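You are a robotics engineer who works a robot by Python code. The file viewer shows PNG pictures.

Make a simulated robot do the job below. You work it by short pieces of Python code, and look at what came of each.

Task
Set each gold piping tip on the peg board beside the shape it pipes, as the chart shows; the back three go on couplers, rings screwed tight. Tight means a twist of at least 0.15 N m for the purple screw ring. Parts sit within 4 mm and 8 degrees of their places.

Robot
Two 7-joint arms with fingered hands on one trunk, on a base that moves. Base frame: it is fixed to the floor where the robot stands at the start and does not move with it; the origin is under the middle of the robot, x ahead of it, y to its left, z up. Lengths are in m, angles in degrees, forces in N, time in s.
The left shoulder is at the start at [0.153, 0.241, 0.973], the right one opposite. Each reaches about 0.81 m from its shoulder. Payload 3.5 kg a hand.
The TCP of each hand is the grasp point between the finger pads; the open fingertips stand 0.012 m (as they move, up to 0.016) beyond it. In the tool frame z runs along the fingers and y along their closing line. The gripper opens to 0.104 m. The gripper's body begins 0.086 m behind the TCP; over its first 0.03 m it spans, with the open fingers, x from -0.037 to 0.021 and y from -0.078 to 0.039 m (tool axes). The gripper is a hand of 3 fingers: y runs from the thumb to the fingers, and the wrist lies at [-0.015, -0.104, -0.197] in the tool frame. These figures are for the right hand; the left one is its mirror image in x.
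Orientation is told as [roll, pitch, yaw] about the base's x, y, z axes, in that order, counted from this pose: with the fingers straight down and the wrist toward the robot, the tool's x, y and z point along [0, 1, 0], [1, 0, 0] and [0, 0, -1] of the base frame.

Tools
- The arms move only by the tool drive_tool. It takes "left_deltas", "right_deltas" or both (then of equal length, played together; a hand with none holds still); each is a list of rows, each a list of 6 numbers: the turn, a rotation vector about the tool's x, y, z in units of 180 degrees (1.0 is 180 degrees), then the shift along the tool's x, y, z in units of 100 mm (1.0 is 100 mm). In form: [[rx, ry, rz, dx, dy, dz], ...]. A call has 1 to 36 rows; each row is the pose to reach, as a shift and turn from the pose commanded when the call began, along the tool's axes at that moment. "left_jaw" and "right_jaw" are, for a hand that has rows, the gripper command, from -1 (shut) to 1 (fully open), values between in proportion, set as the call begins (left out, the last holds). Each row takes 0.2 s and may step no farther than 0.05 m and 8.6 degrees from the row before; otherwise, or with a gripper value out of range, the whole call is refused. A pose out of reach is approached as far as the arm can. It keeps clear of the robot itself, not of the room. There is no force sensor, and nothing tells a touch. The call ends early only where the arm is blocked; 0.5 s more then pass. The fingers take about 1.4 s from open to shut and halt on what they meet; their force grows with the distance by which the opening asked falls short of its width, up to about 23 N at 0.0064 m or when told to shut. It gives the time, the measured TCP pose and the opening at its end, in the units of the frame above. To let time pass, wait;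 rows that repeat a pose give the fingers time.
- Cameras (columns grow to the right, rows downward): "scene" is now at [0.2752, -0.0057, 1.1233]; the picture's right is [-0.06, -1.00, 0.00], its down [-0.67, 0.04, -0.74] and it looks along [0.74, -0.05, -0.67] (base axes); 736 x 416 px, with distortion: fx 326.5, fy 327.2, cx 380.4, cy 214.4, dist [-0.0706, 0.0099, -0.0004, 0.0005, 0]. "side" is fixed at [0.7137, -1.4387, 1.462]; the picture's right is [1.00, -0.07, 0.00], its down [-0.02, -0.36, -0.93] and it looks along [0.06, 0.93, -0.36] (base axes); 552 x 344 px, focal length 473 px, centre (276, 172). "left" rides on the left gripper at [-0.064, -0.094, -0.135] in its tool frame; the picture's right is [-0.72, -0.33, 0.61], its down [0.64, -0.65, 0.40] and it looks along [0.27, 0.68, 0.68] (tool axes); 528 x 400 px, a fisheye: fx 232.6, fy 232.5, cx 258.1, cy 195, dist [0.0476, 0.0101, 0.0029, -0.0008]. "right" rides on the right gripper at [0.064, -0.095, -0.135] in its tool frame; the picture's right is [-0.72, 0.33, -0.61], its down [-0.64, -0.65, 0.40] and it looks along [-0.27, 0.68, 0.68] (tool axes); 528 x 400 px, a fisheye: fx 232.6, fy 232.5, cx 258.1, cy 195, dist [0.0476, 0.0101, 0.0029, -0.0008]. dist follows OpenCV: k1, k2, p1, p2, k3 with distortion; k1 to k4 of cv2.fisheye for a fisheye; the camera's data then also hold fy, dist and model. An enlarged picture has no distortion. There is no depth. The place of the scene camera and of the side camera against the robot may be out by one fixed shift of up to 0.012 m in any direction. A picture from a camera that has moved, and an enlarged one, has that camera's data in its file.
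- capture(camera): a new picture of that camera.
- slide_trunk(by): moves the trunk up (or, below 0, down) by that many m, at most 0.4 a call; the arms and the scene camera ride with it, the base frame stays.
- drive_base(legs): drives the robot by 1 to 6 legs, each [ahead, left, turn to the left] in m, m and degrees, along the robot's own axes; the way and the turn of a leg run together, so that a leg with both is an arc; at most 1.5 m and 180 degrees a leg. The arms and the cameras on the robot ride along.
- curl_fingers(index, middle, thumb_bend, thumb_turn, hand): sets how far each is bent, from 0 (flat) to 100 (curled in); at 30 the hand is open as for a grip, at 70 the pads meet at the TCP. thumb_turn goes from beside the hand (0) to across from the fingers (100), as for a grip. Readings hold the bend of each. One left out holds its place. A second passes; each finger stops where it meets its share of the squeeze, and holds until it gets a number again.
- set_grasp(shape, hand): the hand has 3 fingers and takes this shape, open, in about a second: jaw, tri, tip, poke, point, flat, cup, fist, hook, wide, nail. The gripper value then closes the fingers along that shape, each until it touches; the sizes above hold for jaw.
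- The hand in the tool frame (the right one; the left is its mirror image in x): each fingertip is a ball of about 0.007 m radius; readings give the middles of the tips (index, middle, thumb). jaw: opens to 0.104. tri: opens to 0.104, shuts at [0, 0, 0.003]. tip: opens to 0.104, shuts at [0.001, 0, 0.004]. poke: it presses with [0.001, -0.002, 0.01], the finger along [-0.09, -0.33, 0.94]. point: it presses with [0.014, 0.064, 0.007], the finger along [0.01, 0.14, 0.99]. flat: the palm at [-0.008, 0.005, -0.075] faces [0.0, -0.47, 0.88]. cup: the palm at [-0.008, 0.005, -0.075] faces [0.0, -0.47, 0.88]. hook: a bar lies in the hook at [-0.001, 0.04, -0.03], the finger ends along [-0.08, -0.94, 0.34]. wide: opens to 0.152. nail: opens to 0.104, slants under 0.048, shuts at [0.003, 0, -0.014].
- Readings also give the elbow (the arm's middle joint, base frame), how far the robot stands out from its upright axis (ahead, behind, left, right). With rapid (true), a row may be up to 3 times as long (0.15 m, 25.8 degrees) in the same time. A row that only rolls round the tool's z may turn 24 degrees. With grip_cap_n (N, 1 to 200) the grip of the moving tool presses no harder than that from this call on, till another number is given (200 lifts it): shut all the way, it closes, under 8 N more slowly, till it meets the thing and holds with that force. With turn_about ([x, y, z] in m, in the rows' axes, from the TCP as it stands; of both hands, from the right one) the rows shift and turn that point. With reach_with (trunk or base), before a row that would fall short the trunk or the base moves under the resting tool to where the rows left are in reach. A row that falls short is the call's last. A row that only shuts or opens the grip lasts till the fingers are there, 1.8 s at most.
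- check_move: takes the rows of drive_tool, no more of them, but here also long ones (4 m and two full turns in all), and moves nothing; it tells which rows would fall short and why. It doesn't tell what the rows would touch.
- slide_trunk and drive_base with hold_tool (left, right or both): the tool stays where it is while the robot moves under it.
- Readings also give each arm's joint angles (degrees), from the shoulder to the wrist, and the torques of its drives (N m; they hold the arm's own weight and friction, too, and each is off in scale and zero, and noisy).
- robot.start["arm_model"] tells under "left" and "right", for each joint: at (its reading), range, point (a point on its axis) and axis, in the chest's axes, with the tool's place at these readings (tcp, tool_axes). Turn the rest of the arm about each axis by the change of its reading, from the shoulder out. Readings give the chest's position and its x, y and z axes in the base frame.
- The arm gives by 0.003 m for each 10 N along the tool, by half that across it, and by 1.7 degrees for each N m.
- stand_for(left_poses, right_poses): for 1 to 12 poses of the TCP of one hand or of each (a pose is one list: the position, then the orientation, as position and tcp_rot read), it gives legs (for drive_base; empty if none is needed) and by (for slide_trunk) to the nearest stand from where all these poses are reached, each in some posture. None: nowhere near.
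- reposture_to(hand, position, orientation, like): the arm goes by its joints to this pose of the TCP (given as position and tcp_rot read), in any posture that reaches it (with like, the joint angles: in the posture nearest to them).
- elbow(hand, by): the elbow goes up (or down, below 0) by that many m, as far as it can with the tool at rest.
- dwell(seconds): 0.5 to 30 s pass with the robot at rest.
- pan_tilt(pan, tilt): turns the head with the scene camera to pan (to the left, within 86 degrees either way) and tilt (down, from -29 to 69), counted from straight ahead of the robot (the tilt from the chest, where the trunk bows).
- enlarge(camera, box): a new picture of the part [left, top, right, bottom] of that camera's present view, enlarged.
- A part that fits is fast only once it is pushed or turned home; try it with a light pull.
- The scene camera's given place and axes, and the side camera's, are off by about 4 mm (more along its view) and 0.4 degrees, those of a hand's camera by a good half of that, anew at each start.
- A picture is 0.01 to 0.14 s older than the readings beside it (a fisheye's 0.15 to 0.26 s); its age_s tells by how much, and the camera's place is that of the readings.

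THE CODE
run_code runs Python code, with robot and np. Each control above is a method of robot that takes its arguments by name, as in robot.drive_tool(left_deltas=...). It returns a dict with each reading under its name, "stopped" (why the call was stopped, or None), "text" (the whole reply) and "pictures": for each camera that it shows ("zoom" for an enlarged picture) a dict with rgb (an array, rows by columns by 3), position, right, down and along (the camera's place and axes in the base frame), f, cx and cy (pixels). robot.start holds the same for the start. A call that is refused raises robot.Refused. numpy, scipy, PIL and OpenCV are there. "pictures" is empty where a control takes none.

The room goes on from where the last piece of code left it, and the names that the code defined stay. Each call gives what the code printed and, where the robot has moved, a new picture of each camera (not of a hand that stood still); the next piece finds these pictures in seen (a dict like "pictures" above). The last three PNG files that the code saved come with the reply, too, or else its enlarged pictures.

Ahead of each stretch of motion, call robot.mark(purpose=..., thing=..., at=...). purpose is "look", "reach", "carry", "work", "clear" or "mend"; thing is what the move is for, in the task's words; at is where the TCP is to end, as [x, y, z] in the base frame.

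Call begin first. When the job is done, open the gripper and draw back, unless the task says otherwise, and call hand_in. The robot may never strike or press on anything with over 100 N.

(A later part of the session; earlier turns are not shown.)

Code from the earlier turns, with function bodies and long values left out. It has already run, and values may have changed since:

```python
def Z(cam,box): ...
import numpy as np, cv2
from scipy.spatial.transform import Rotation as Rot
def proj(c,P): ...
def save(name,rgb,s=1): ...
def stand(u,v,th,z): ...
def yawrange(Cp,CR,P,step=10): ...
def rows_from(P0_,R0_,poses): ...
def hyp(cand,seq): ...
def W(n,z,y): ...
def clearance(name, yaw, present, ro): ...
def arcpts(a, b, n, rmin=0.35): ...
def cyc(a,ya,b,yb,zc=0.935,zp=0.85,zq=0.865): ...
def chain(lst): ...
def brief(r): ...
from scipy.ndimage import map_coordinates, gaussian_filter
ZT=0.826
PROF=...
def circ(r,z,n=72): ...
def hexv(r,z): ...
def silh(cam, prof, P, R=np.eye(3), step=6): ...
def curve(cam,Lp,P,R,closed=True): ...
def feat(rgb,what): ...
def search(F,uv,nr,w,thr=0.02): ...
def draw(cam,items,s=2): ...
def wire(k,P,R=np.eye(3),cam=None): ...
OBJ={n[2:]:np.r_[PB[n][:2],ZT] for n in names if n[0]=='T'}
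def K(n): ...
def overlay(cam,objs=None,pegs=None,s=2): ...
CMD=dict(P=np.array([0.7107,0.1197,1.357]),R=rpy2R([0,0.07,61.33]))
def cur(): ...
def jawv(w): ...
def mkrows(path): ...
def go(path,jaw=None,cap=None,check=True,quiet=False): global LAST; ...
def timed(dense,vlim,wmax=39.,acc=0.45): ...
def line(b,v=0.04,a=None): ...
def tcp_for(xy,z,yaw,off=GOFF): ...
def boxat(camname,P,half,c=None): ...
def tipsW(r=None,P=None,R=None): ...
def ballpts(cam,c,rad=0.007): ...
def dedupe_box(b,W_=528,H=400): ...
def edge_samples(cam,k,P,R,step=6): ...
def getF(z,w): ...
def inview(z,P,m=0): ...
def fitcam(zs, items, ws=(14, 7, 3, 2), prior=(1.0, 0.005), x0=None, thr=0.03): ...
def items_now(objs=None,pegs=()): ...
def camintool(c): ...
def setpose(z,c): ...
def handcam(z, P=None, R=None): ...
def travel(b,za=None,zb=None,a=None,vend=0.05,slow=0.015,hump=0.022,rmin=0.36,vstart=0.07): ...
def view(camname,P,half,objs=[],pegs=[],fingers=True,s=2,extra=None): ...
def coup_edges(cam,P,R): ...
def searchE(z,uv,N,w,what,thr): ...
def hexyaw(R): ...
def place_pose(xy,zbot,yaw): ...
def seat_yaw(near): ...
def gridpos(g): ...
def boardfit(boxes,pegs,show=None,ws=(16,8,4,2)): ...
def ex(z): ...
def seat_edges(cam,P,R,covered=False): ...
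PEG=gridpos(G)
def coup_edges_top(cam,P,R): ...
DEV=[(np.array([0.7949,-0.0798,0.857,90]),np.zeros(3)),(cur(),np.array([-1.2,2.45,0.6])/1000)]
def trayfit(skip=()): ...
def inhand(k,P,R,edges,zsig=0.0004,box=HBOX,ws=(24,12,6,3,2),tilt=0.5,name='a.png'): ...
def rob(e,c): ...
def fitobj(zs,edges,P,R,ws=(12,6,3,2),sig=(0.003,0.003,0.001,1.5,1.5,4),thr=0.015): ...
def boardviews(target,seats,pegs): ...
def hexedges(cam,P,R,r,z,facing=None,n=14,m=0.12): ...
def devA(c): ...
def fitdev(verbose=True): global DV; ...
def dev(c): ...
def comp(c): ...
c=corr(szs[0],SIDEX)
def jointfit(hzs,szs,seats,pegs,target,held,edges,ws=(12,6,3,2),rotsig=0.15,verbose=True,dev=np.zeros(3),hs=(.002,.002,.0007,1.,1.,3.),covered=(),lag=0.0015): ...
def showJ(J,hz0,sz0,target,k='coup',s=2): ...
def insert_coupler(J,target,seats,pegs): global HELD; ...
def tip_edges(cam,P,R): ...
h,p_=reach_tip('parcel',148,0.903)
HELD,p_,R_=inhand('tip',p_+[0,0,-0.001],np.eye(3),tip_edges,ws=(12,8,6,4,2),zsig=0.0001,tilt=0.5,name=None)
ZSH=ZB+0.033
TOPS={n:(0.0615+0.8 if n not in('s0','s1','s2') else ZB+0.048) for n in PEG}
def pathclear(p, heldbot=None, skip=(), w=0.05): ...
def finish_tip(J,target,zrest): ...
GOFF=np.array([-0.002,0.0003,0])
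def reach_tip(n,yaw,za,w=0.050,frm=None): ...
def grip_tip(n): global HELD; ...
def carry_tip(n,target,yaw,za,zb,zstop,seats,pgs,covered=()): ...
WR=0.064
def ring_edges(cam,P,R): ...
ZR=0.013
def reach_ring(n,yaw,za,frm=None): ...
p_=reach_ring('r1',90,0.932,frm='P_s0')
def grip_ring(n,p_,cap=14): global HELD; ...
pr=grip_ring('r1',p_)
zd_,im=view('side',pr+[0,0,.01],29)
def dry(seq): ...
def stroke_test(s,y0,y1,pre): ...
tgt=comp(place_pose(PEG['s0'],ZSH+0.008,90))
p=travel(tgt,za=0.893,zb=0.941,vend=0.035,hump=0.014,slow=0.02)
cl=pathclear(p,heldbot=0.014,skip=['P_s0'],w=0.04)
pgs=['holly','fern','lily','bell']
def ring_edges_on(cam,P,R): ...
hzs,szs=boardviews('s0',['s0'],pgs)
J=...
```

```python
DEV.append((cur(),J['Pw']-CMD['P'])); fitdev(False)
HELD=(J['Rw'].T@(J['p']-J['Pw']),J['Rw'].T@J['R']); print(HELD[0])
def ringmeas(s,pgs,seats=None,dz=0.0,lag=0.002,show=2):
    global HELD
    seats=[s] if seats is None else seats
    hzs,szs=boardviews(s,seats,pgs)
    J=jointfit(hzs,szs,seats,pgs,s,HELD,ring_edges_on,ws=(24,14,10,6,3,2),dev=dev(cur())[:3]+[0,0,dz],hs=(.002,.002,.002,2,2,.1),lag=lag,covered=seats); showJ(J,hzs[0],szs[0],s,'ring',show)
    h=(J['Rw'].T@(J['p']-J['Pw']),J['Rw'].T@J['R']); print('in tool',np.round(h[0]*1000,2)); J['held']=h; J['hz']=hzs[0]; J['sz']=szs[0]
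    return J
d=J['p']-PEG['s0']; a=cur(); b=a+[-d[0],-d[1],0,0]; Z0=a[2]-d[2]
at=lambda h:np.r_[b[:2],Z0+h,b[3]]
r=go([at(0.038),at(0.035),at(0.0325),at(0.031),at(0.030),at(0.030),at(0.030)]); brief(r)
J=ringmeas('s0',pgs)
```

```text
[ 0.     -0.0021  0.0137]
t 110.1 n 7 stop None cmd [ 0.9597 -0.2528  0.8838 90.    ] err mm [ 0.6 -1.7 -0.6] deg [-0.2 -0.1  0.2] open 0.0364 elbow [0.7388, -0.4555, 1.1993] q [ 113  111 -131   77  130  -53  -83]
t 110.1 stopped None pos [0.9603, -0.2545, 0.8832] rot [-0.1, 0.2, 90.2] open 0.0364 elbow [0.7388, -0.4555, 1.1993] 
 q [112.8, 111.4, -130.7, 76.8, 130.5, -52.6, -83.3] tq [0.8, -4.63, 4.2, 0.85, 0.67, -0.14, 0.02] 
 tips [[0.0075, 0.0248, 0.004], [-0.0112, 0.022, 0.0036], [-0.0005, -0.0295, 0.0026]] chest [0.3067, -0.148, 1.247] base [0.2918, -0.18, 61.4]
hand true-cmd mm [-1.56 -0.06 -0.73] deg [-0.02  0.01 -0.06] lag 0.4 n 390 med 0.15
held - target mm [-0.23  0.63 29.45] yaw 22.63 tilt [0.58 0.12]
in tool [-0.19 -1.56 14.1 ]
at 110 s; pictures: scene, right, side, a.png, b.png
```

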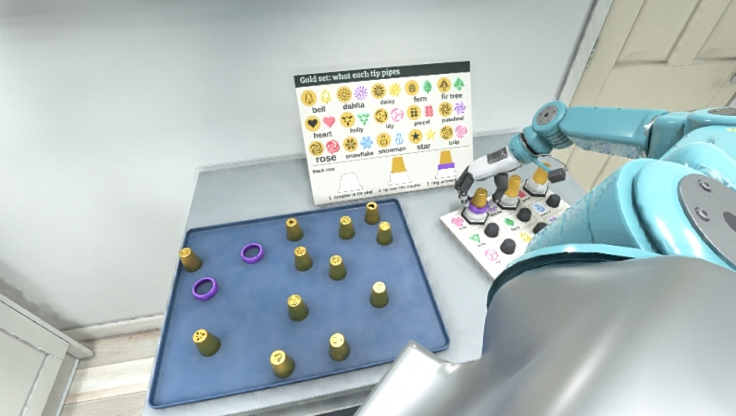

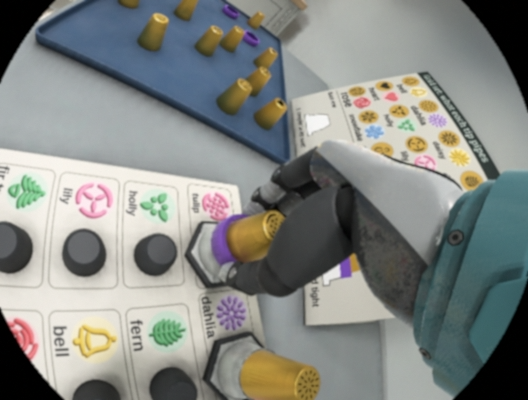

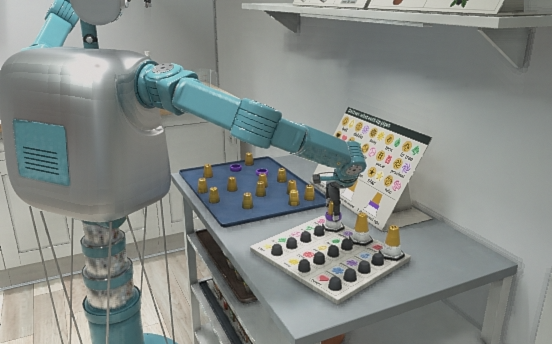

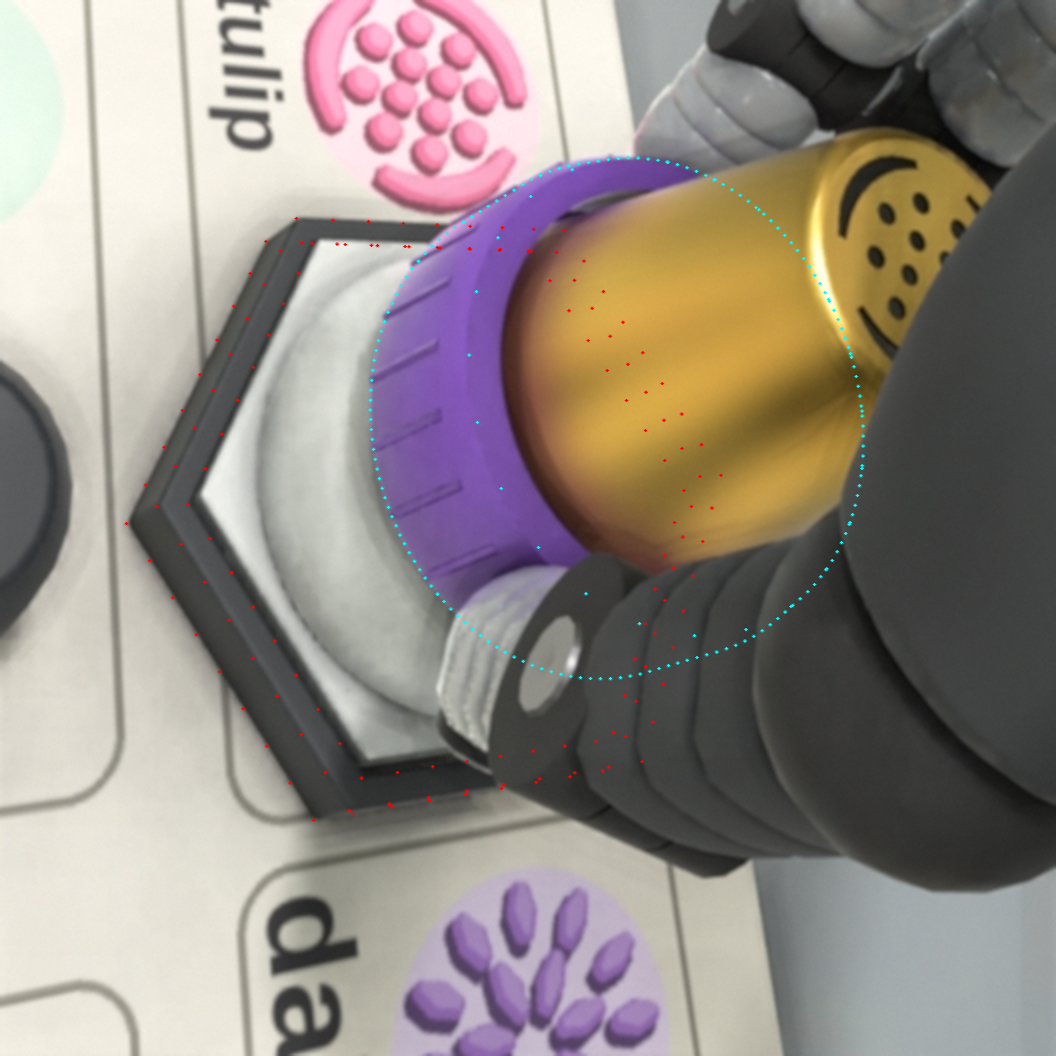

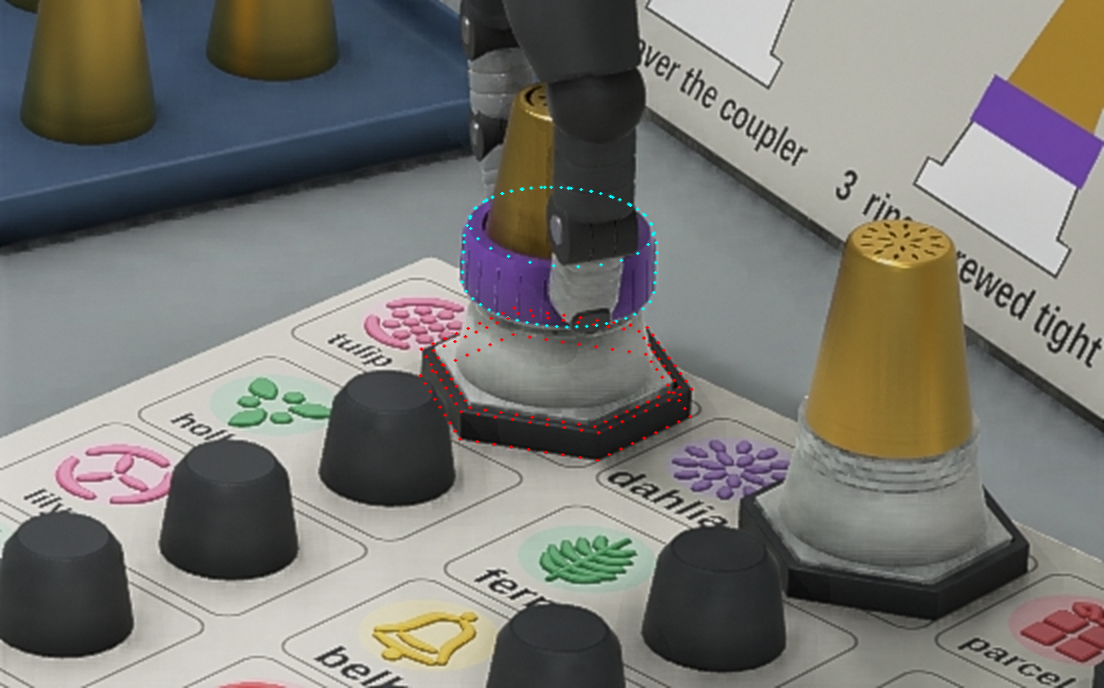

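```python
HELD=J['held']; a=cur()
r=go([a+[0,-0.0002,-0.0015,0],a+[0,-0.0003,-0.003,0],a+[0,-0.0003,-0.003,0],a+[0,-0.0003,-0.003,0]]); brief(r)
J=ringmeas('s0',pgs)
```

```text
t 111.0 n 4 stop None cmd [ 0.9597 -0.2531  0.8808 90.    ] err mm [ 0.8 -1.3  1.9] deg [-0.1 -0.2  0.2] open 0.0364 elbow [0.7429, -0.4533, 1.2012] q [ 113  111 -131   77  131  -52  -84]
t 111.0 stopped None pos [0.9605, -0.2544, 0.8827] rot [-0.2, 0.1, 90.2] open 0.0364 elbow [0.7429, -0.4533, 1.2012] 
 q [113.0, 111.3, -131.1, 76.6, 130.7, -52.5, -83.5] tq [0.34, -4.53, 3.21, 0.75, 0.44, -0.01, -0.05] 
 tips [[0.0075, 0.0248, 0.004], [-0.0112, 0.022, 0.0036], [0.0, -0.0299, 0.0024]] chest [0.3062, -0.1481, 1.2471] base [0.2917, -0.18, 61.4]
hand true-cmd mm [-1.42  0.41  1.85] deg [-0.   -0.01 -0.06] lag 0.55 n 394 med 0.13
held - target mm [-0.12  0.78 29.35] yaw 22.68 tilt [0.55 0.18]
in tool [-0.15 -1.57 13.78]
at 111 s; pictures: scene, side, a.png, b.png
```

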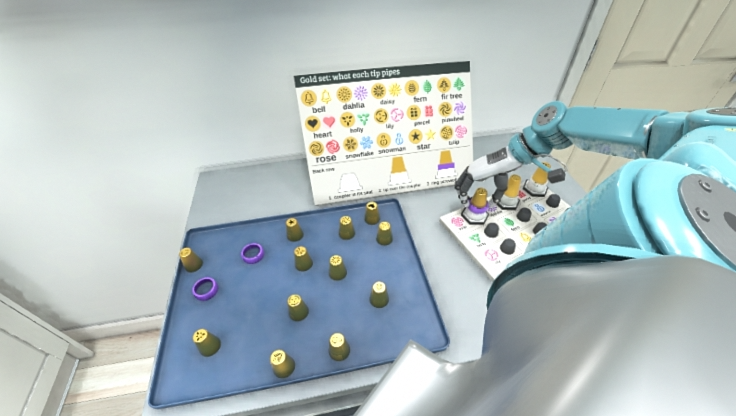

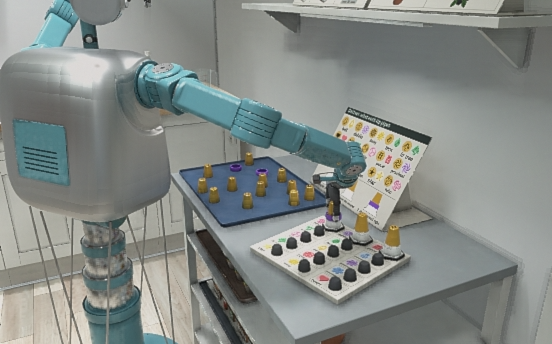

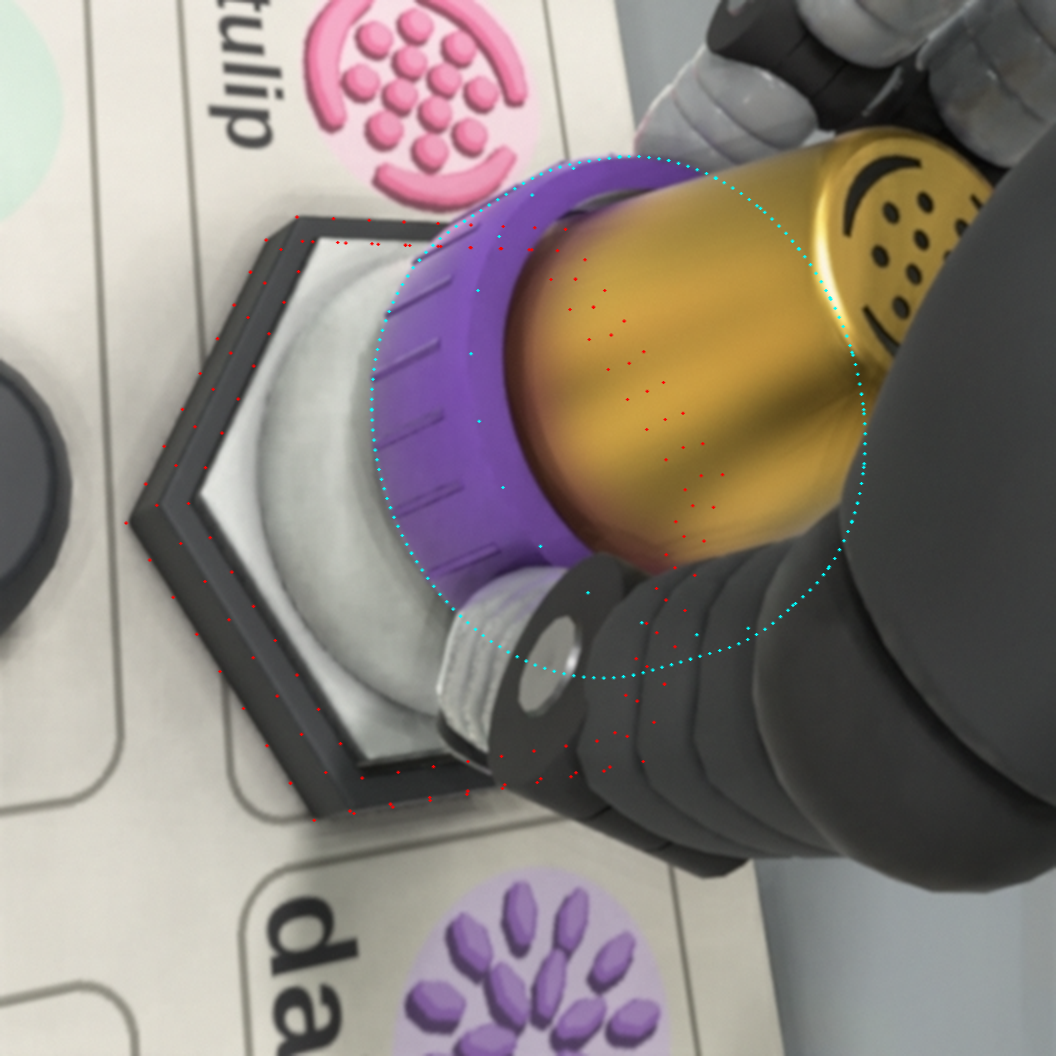

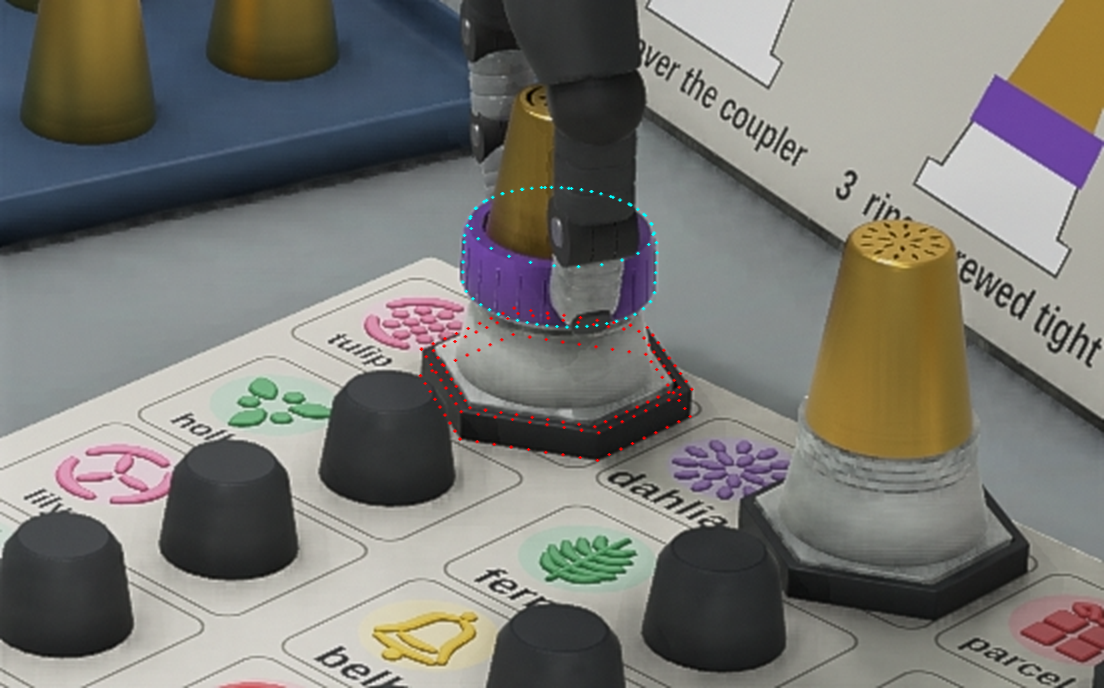

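```python
HELD=J['held']
AX={'s0':PEG['s0'][:2]+[-0.0001,0.0004]}
def twist_rows(s,y0,y1,z0,z1,off,step=8.3,ease=True):
    n=int(np.ceil(abs(y1-y0)/step))+(1 if ease else 0)
    w=np.ones(n)
    if ease: w[0]=w[-1]=0.5
    f=np.cumsum(w)/w.sum(); a=cur()
    def P(y,z): c=tcp_for(AX[s],z,y,np.r_[off[:2],0]); c[:2]-=dev(c)[:2]; return c
    e0=a-P(y0,z0); e0[2:]=0
    return [P(y0+(y1-y0)*k,z0+(z1-z0)*k)+e0*max(0,1-k*abs(y1-y0)/60) for k in f]
robot.mark(purpose='work',thing='purple screw ring on the tulip coupler',at=list(map(float,cur()[:3])))
a=cur(); p=twist_rows('s0',90,0,a[2],a[2]+0.0003,HELD[0]); print(np.array(p)[[0,5,-1]])
r=go(p+[p[-1]]); brief(r)
J=ringmeas('s0',pgs)
```

```text
[[ 0.9599 -0.2532  0.8808 85.9091]
 [ 0.9608 -0.2542  0.8809 45.    ]
 [ 0.9611 -0.2556  0.8811  0.    ]]
t 114.3 n 13 stop None cmd [ 0.9611 -0.2556  0.8811  0.    ] err mm [ 2.  -2.4  0.9] deg [-0.1 -0.2 -0.3] open 0.0354 elbow [0.7146, -0.48, 1.2036] q [ 108  118 -130  112   31  -54   83]
t 114.3 stopped None pos [0.9631, -0.258, 0.882] rot [-0.1, -0.2, -0.3] open 0.0354 elbow [0.7146, -0.48, 1.2036] 
 q [107.6, 117.7, -129.9, 112.5, 31.2, -54.2, 83.4] tq [0.6, -2.78, 3.17, 3.1, 0.26, 0.27, 0.02] 
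 tips [[0.0075, 0.0248, 0.004], [-0.0114, 0.0224, 0.0043], [-0.0006, -0.0287, 0.0026]] chest [0.3067, -0.1481, 1.2471] base [0.2918, -0.18, 61.4]
hand true-cmd mm [-0.68  0.82  1.47] deg [-0.04 -0.    0.04] lag 0.17 n 496 med 0.23
held - target mm [ 0.33 -0.08 29.02] yaw -7.26 tilt [-0.15 -0.22]
in tool [-0.32 -1.46 14.03]
at 114 s; pictures: scene, right, side, a.png, b.png
```

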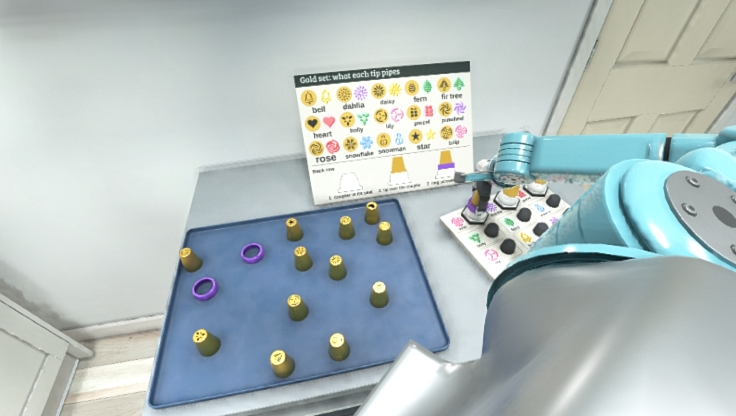

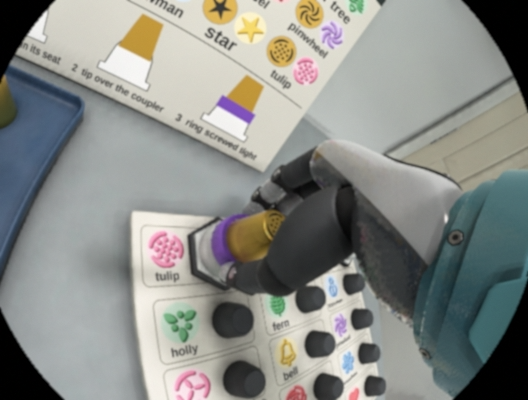

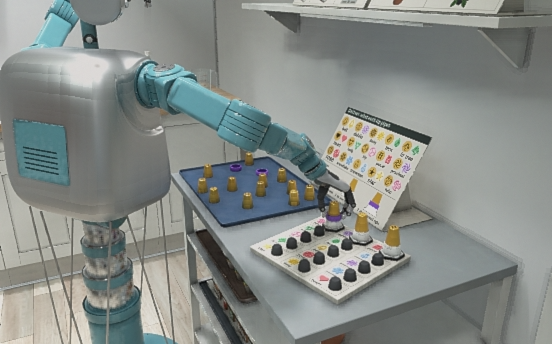

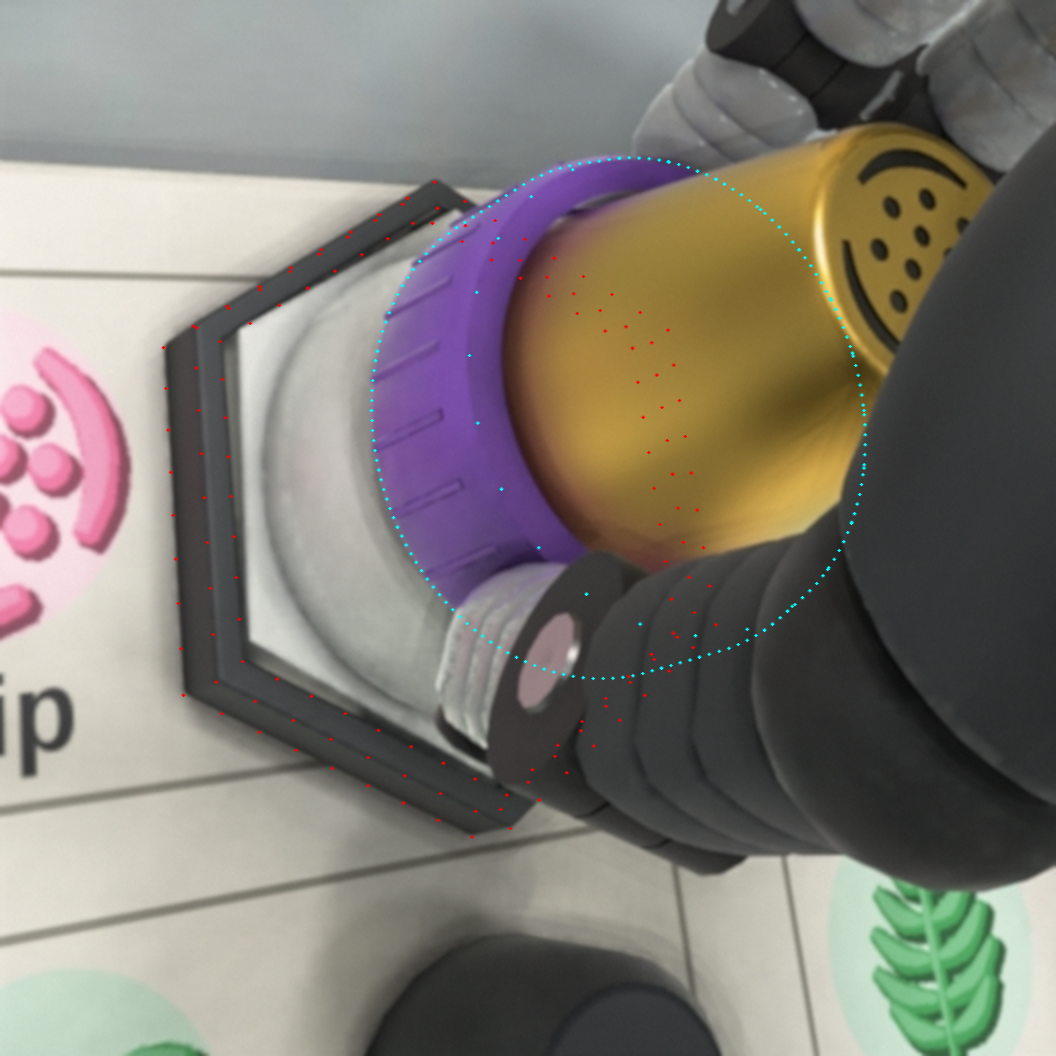

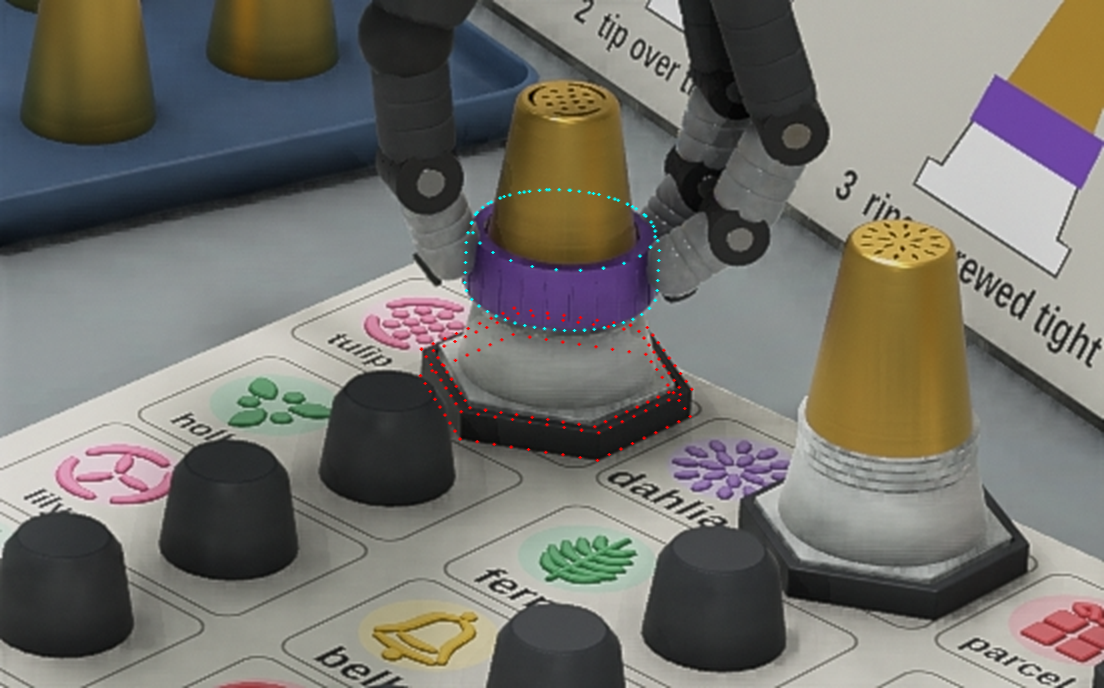

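```python
HELD=J['held']; a=cur(); p=twist_rows('s0',0,-100,a[2],a[2]-0.0005,HELD[0])
r=go(p+[p[-1]]); brief(r)
J=ringmeas('s0',pgs)
```

```text
t 117.4 n 15 stop None cmd [   0.959    -0.2569    0.8806 -100.    ] err mm [ 1.4 -2.2  0.8] deg [-0.08  0.12  0.1 ] open 0.0365 elbow [0.8169, -0.3363, 1.229] q [  98   83 -127   82   83  -91  162]
t 117.4 stopped None pos [0.9604, -0.2591, 0.8814] rot [-0.1, -0.1, -99.9] open 0.0365 elbow [0.8169, -0.3363, 1.229] 
 q [98.0, 83.0, -126.8, 81.8, 83.0, -91.1, 162.0] tq [4.04, -1.41, 3.1, -0.57, 0.01, -0.42, 0.01] 
 tips [[0.0061, 0.0245, 0.0043], [-0.0109, 0.0225, 0.003], [-0.0006, -0.0287, 0.0026]] chest [0.307, -0.1486, 1.2469] base [0.2917, -0.18, 61.4]
hand true-cmd mm [-0.3   0.28  0.95] deg [-0.    0.01  0.  ] lag -0.1 n 139 med 0.36
held - target mm [-0.09 -0.3  27.98] yaw 12.71 tilt [-0.51  0.55]
in tool [-0.45 -1.26 14.04]
at 117 s; pictures: scene, right, side, a.png, b.png
```

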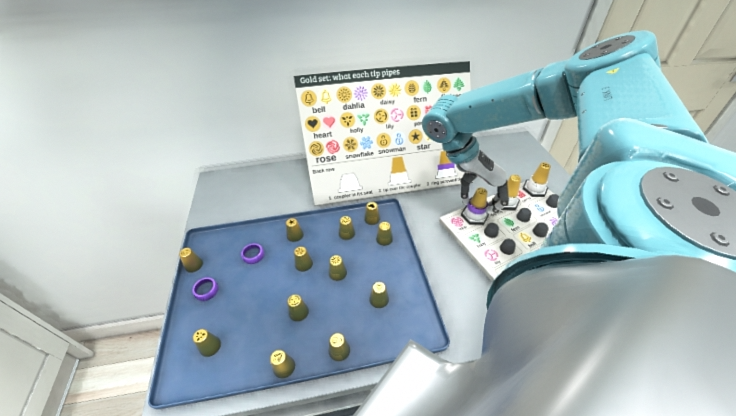

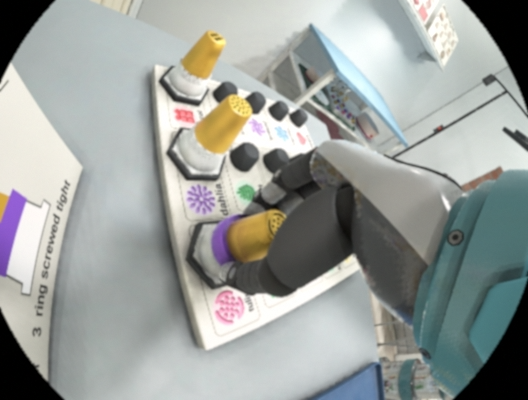

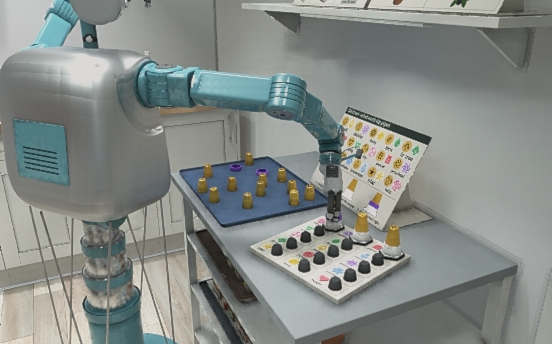

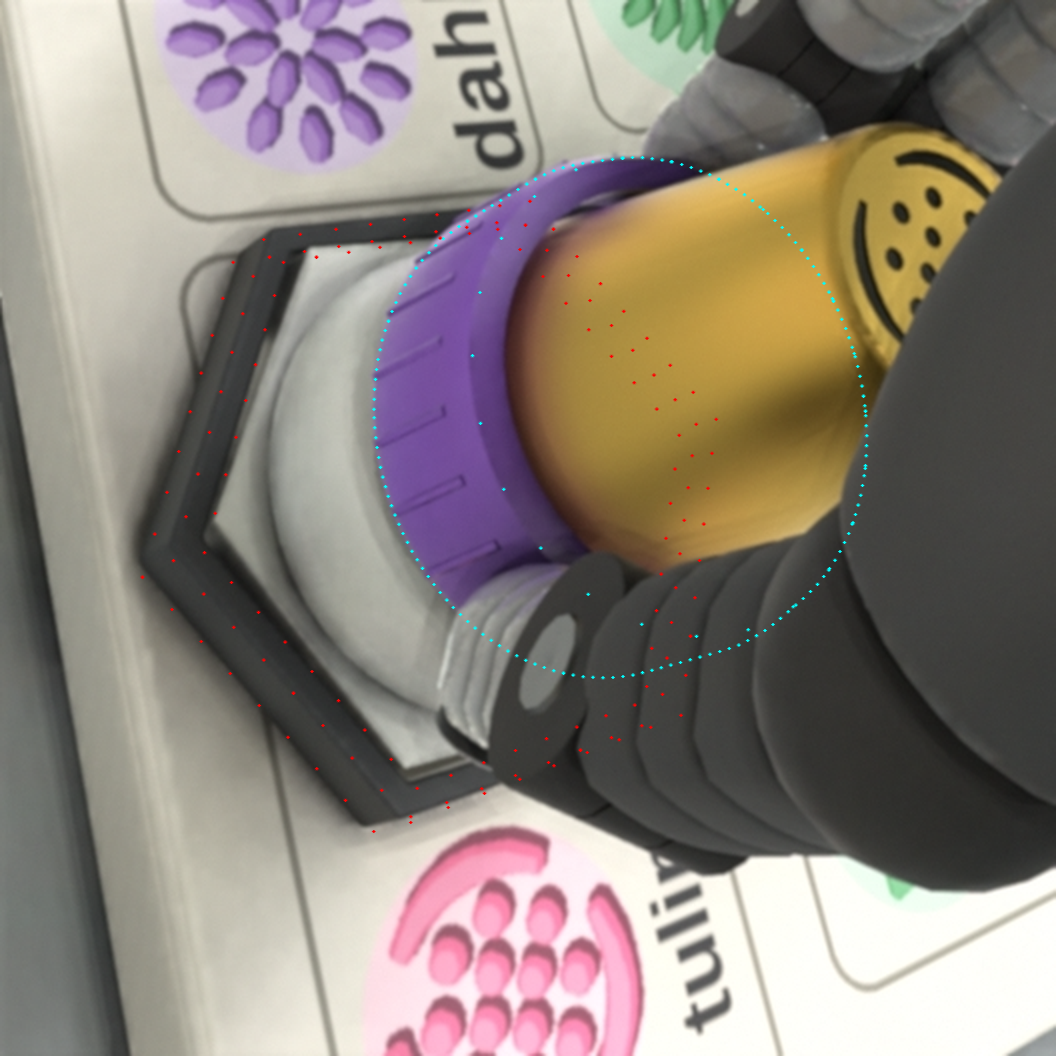

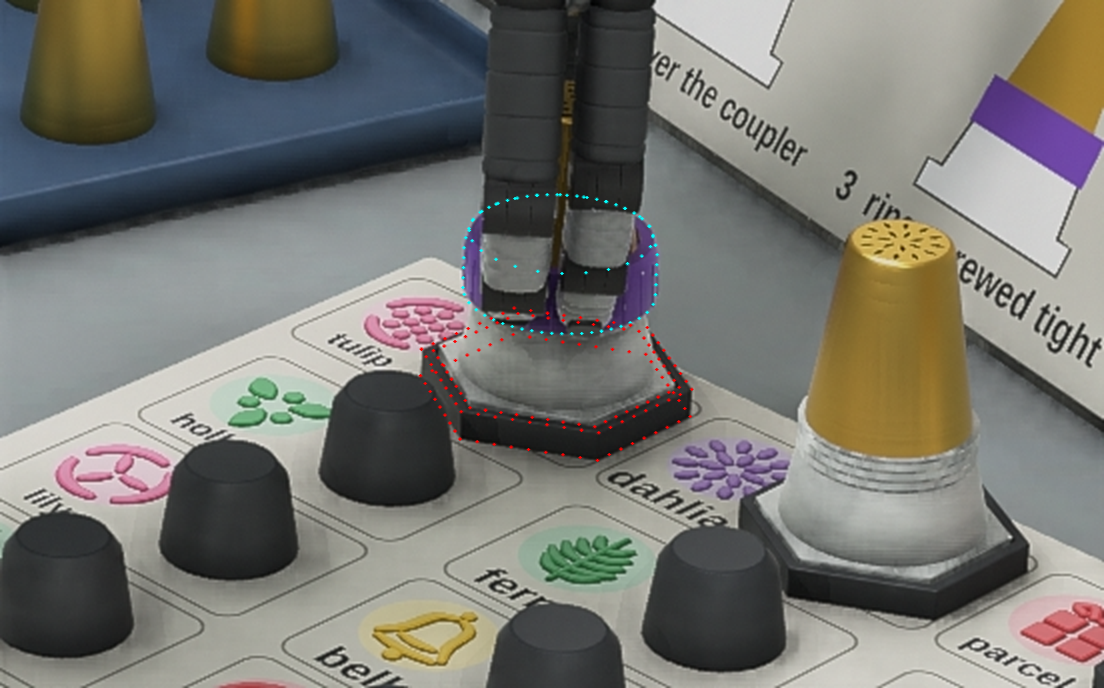

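```python
def back_rows(s,y1,z,off=GOFF,step=21.):
    a=cur(); c=tcp_for(AX[s],z,y1,np.r_[off[:2],0]); c[:2]-=dev(c)[:2]
    y0=a[3]; mid=y1-7
    n=int(np.ceil((mid-y0-10)/step)); ys=[y0+10]+list(np.linspace(y0+10,mid,n+1)[1:])
    return [np.r_[a[:3],y] for y in ys]+[c]
def ribphase(z,p,R):
    # ribs repeat every 15 degrees; phase of the pattern on the side facing the camera, in the world
    d=(z['position']-p)[:2]; a0=np.degrees(np.arctan2(d[1],d[0])); A=np.radians(a0+np.arange(-48,12,0.25))
    g=z['rgb'].astype(float).sum(2); prof=0
    for h in np.linspace(0.002,0.008,7):
        uv=proj(z,np.c_[.0228*np.cos(A),.0228*np.sin(A),np.full(len(A),h)]+p); prof=prof+map_coordinates(g,[uv[:,1],uv[:,0]],order=1)
    from scipy.ndimage import gaussian_filter1d as gf
    e=np.abs(gf(prof,1.5)-gf(prof,10)); c=((e-e.mean())*np.exp(24j*A)).sum()
    return np.degrees(np.angle(c))/24%15, abs(c)/e.sum()
RB=[185,190,295,300]
def rib_in_hand(hb):
    z=handcam(Z('right',RB))
    p,R_,x,q,M=fitobj([z],ring_edges_on,CMD['P']+CMD['R']@hb,np.eye(3),ws=(14,8,4,2),sig=(.002,.002,.001,1,1,.1))
    ph,c=ribphase(z,p,R_); h=CMD['R'].T@(p-CMD['P'])
    return round((ph-cur()[3])%15,1),round(c,2),h,z
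print(rib_in_hand(HELD[0])[:3])
def regrip(s,y,z,cap):
    go([cur()],jaw=jawv(0.060),quiet=True)
    go(back_rows(s,y,z,np.array([-0.001,-0.0005,0])),quiet=True)
    return go([cur()],jaw=-1,cap=cap)
r=regrip('s0',100,0.8812,8)
ph0,c,h,zg=rib_in_hand(np.array([-0.001,-0.0005,0.0137])); print('rib',ph0,c,h*1000); save('s.png',zg['rgb'])
HELD=(h,HELD[1])
a=cur(); p=twist_rows('s0',100,-100,a[2]-0.0004,a[2]-0.0019,h)
r=go(p+[p[-1],p[-1]]); brief(r)
print('rib',rib_in_hand(h)[:3])
J=ringmeas('s0',pgs,['s0','s1','s2'])
```

```text
(np.float64(10.7), np.float64(0.58), array([-0.0005, -0.0013,  0.0142]))
Traceback (most recent call last):
  File "code59", line 27, in <module>
    r=regrip('s0',100,0.8812,8)
  File "code59", line 25, in regrip
    go(back_rows(s,y,z,np.array([-0.001,-0.0005,0])),quiet=True)
    ~~^^^^^^^^^^^^^^^^^^^^^^^^^^^^^^^^^^^^^^^^^^^^^^^^^^^^^^^^^^
  File "code21", line 15, in go
    if 'every row is in reach' not in c['text']: raise RuntimeError(c['text'])
                                                 ^^^^^^^^^^^^^^^^^^^^^^^^^^^^^
RuntimeError: right hand would fall short: row 10, 11 (row 10: joint 7 at its end (1 is at the shoulder); short by 0.002 m and 68.0 degrees; another posture of the arm reaches the last pose; with reach_with the robot looks for a place from which the rows are in reach)
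right fingertips at the last pose, as now bent (base frame): [[0.948, -0.221, 0.877], [0.965, -0.218, 0.877], [0.967, -0.294, 0.878]]
at 119 s; pictures: scene, right, side, 296_zoom.png
```

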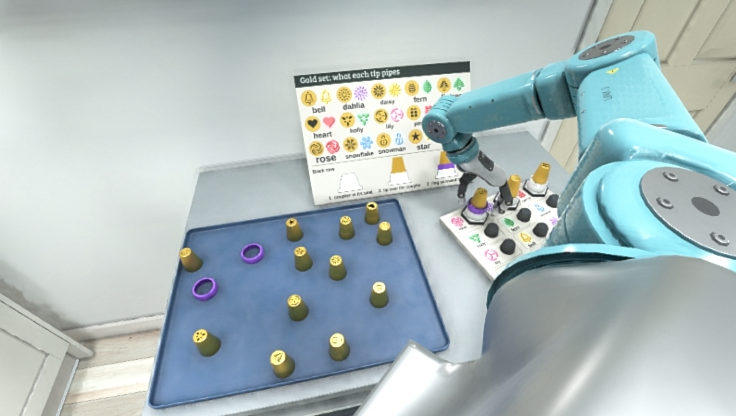

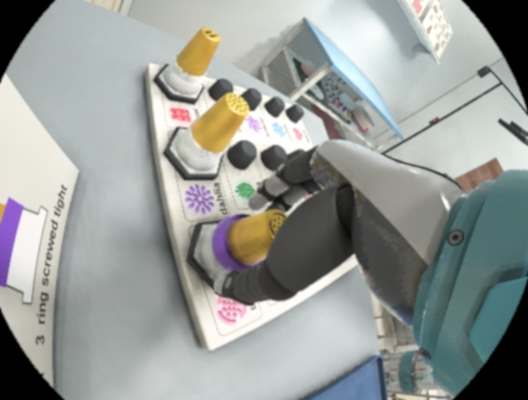

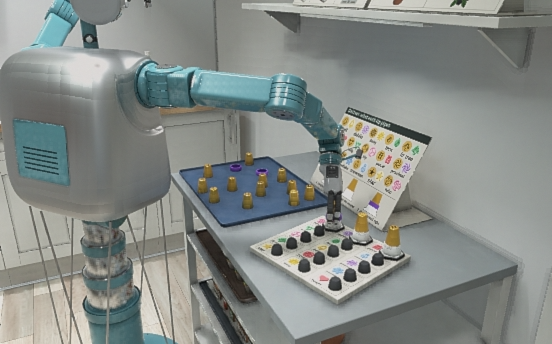

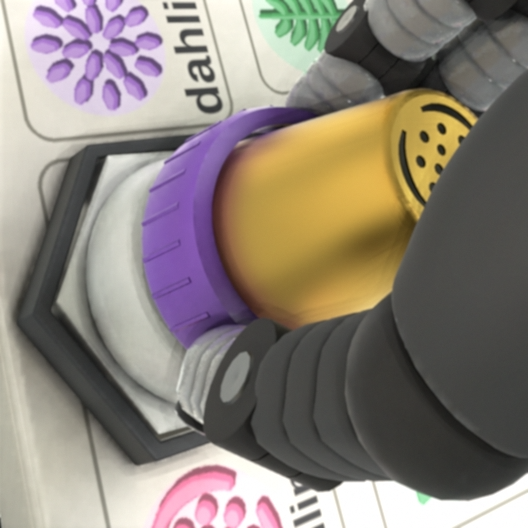

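```python
def rows_from(P0_,R0_,poses):
    out=[]; prev=np.zeros(3)
    for P,R in poses:
        v=Rot.from_matrix(R0_.T@R).as_rotvec(); n=np.linalg.norm(v)
        if n>1e-6:
            alt=v*(n-2*np.pi)/n
            if np.linalg.norm(alt-prev)<np.linalg.norm(v-prev): v=alt
        prev=v; out.append(list(v/np.pi)+list(R0_.T@(P-P0_)*10))
    return out
p=back_rows('s0',100,0.8812,np.array([-0.001,-0.0005,0])); print(np.array(mkrows(p))[-4:]); print(dry(p))
```

```text
[[-0.     -0.     -0.8463  0.      0.      0.    ]
 [-0.     -0.     -0.9593  0.      0.      0.    ]
 [-0.     -0.     -1.0722  0.      0.      0.    ]
 [-0.     -0.     -1.1111 -0.0072 -0.0197 -0.0062]]
every row is in reach
at 119 s; pictures: scene, side
```

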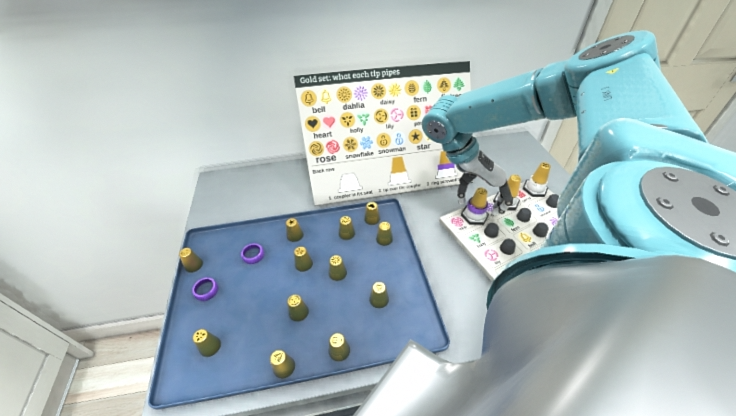

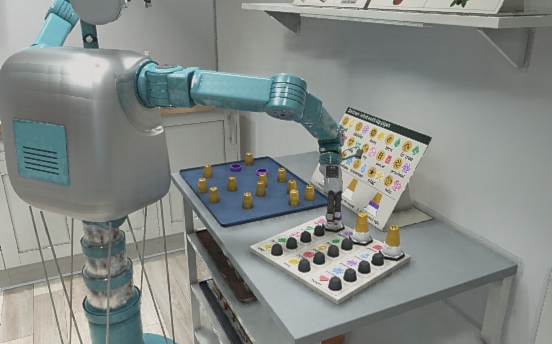

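```python
go(p); r=go([cur()],jaw=-1,cap=8)
ph0,c,h,zg=rib_in_hand(np.array([-0.001,-0.0005,0.0137])); print('rib',ph0,c,h*1000); save('s.png',zg['rgb'])
HELD=(h,HELD[1])
a=cur(); p=twist_rows('s0',100,-100,a[2]-0.0004,a[2]-0.0019,h)
r=go(p+[p[-1],p[-1]]); brief(r)
print('rib',rib_in_hand(h)[:3])
J=ringmeas('s0',pgs,['s0','s1','s2'])
```

```text
t 121.6 n 11 stop None cmd [  0.9587  -0.2549   0.8812 100.    ] err mm [ 2.2 -2.1 -0.1] deg [0.05 0.31 0.2 ] open 0.0604 elbow [0.7899, -0.3922, 1.2706] q [ 21  99 -74  70   0  51  60]
t 123.4 n 1 stop None cmd [  0.9587  -0.2549   0.8812 100.    ] err mm [ 2.3 -2.  -0.2] deg [ 0.06  0.21 -0.1 ] open 0.0393 elbow [0.7899, -0.3922, 1.2706] q [ 21  99 -74  70   0  51  60]
rib 5.9 0.62 [-2.3013  0.1474 13.5109]
t 129.2 n 28 stop None cmd [   0.9613   -0.2557    0.8793 -100.    ] err mm [ 1.4 -1.2  0.1] deg [-0.12 -0.08  0.1 ] open 0.0385 elbow [0.8179, -0.3354, 1.2238] q [  89   83 -116   81   82  -92  162]
t 129.2 stopped None pos [0.9627, -0.2569, 0.8794] rot [0.1, -0.1, -99.9] open 0.0385 elbow [0.8179, -0.3354, 1.2238] 
 q [88.9, 82.9, -116.5, 81.0, 81.7, -92.2, 161.7] tq [4.63, -0.3, 3.75, 0.03, 0.33, -0.34, -0.05] 
 tips [[0.0051, 0.0249, 0.0038], [-0.0105, 0.0247, 0.0038], [0.0001, -0.0283, 0.0034]] chest [0.3064, -0.1485, 1.2469] base [0.2918, -0.18, 61.4]
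rib (np.float64(6.1), np.float64(0.61), array([-0.0028,  0.0002,  0.0133]))
hand true-cmd mm [-1.2   0.21 -0.08] deg [ 0.02  0.04 -0.04] lag 0.7 n 259 med 0.25
held - target mm [-1.03  0.17 27.16] yaw 12.71 tilt [0.08 0.97]
in tool [-2.57 -0.14 12.57]
at 129 s; pictures: scene, right, side, s.png, a.png, b.png
```

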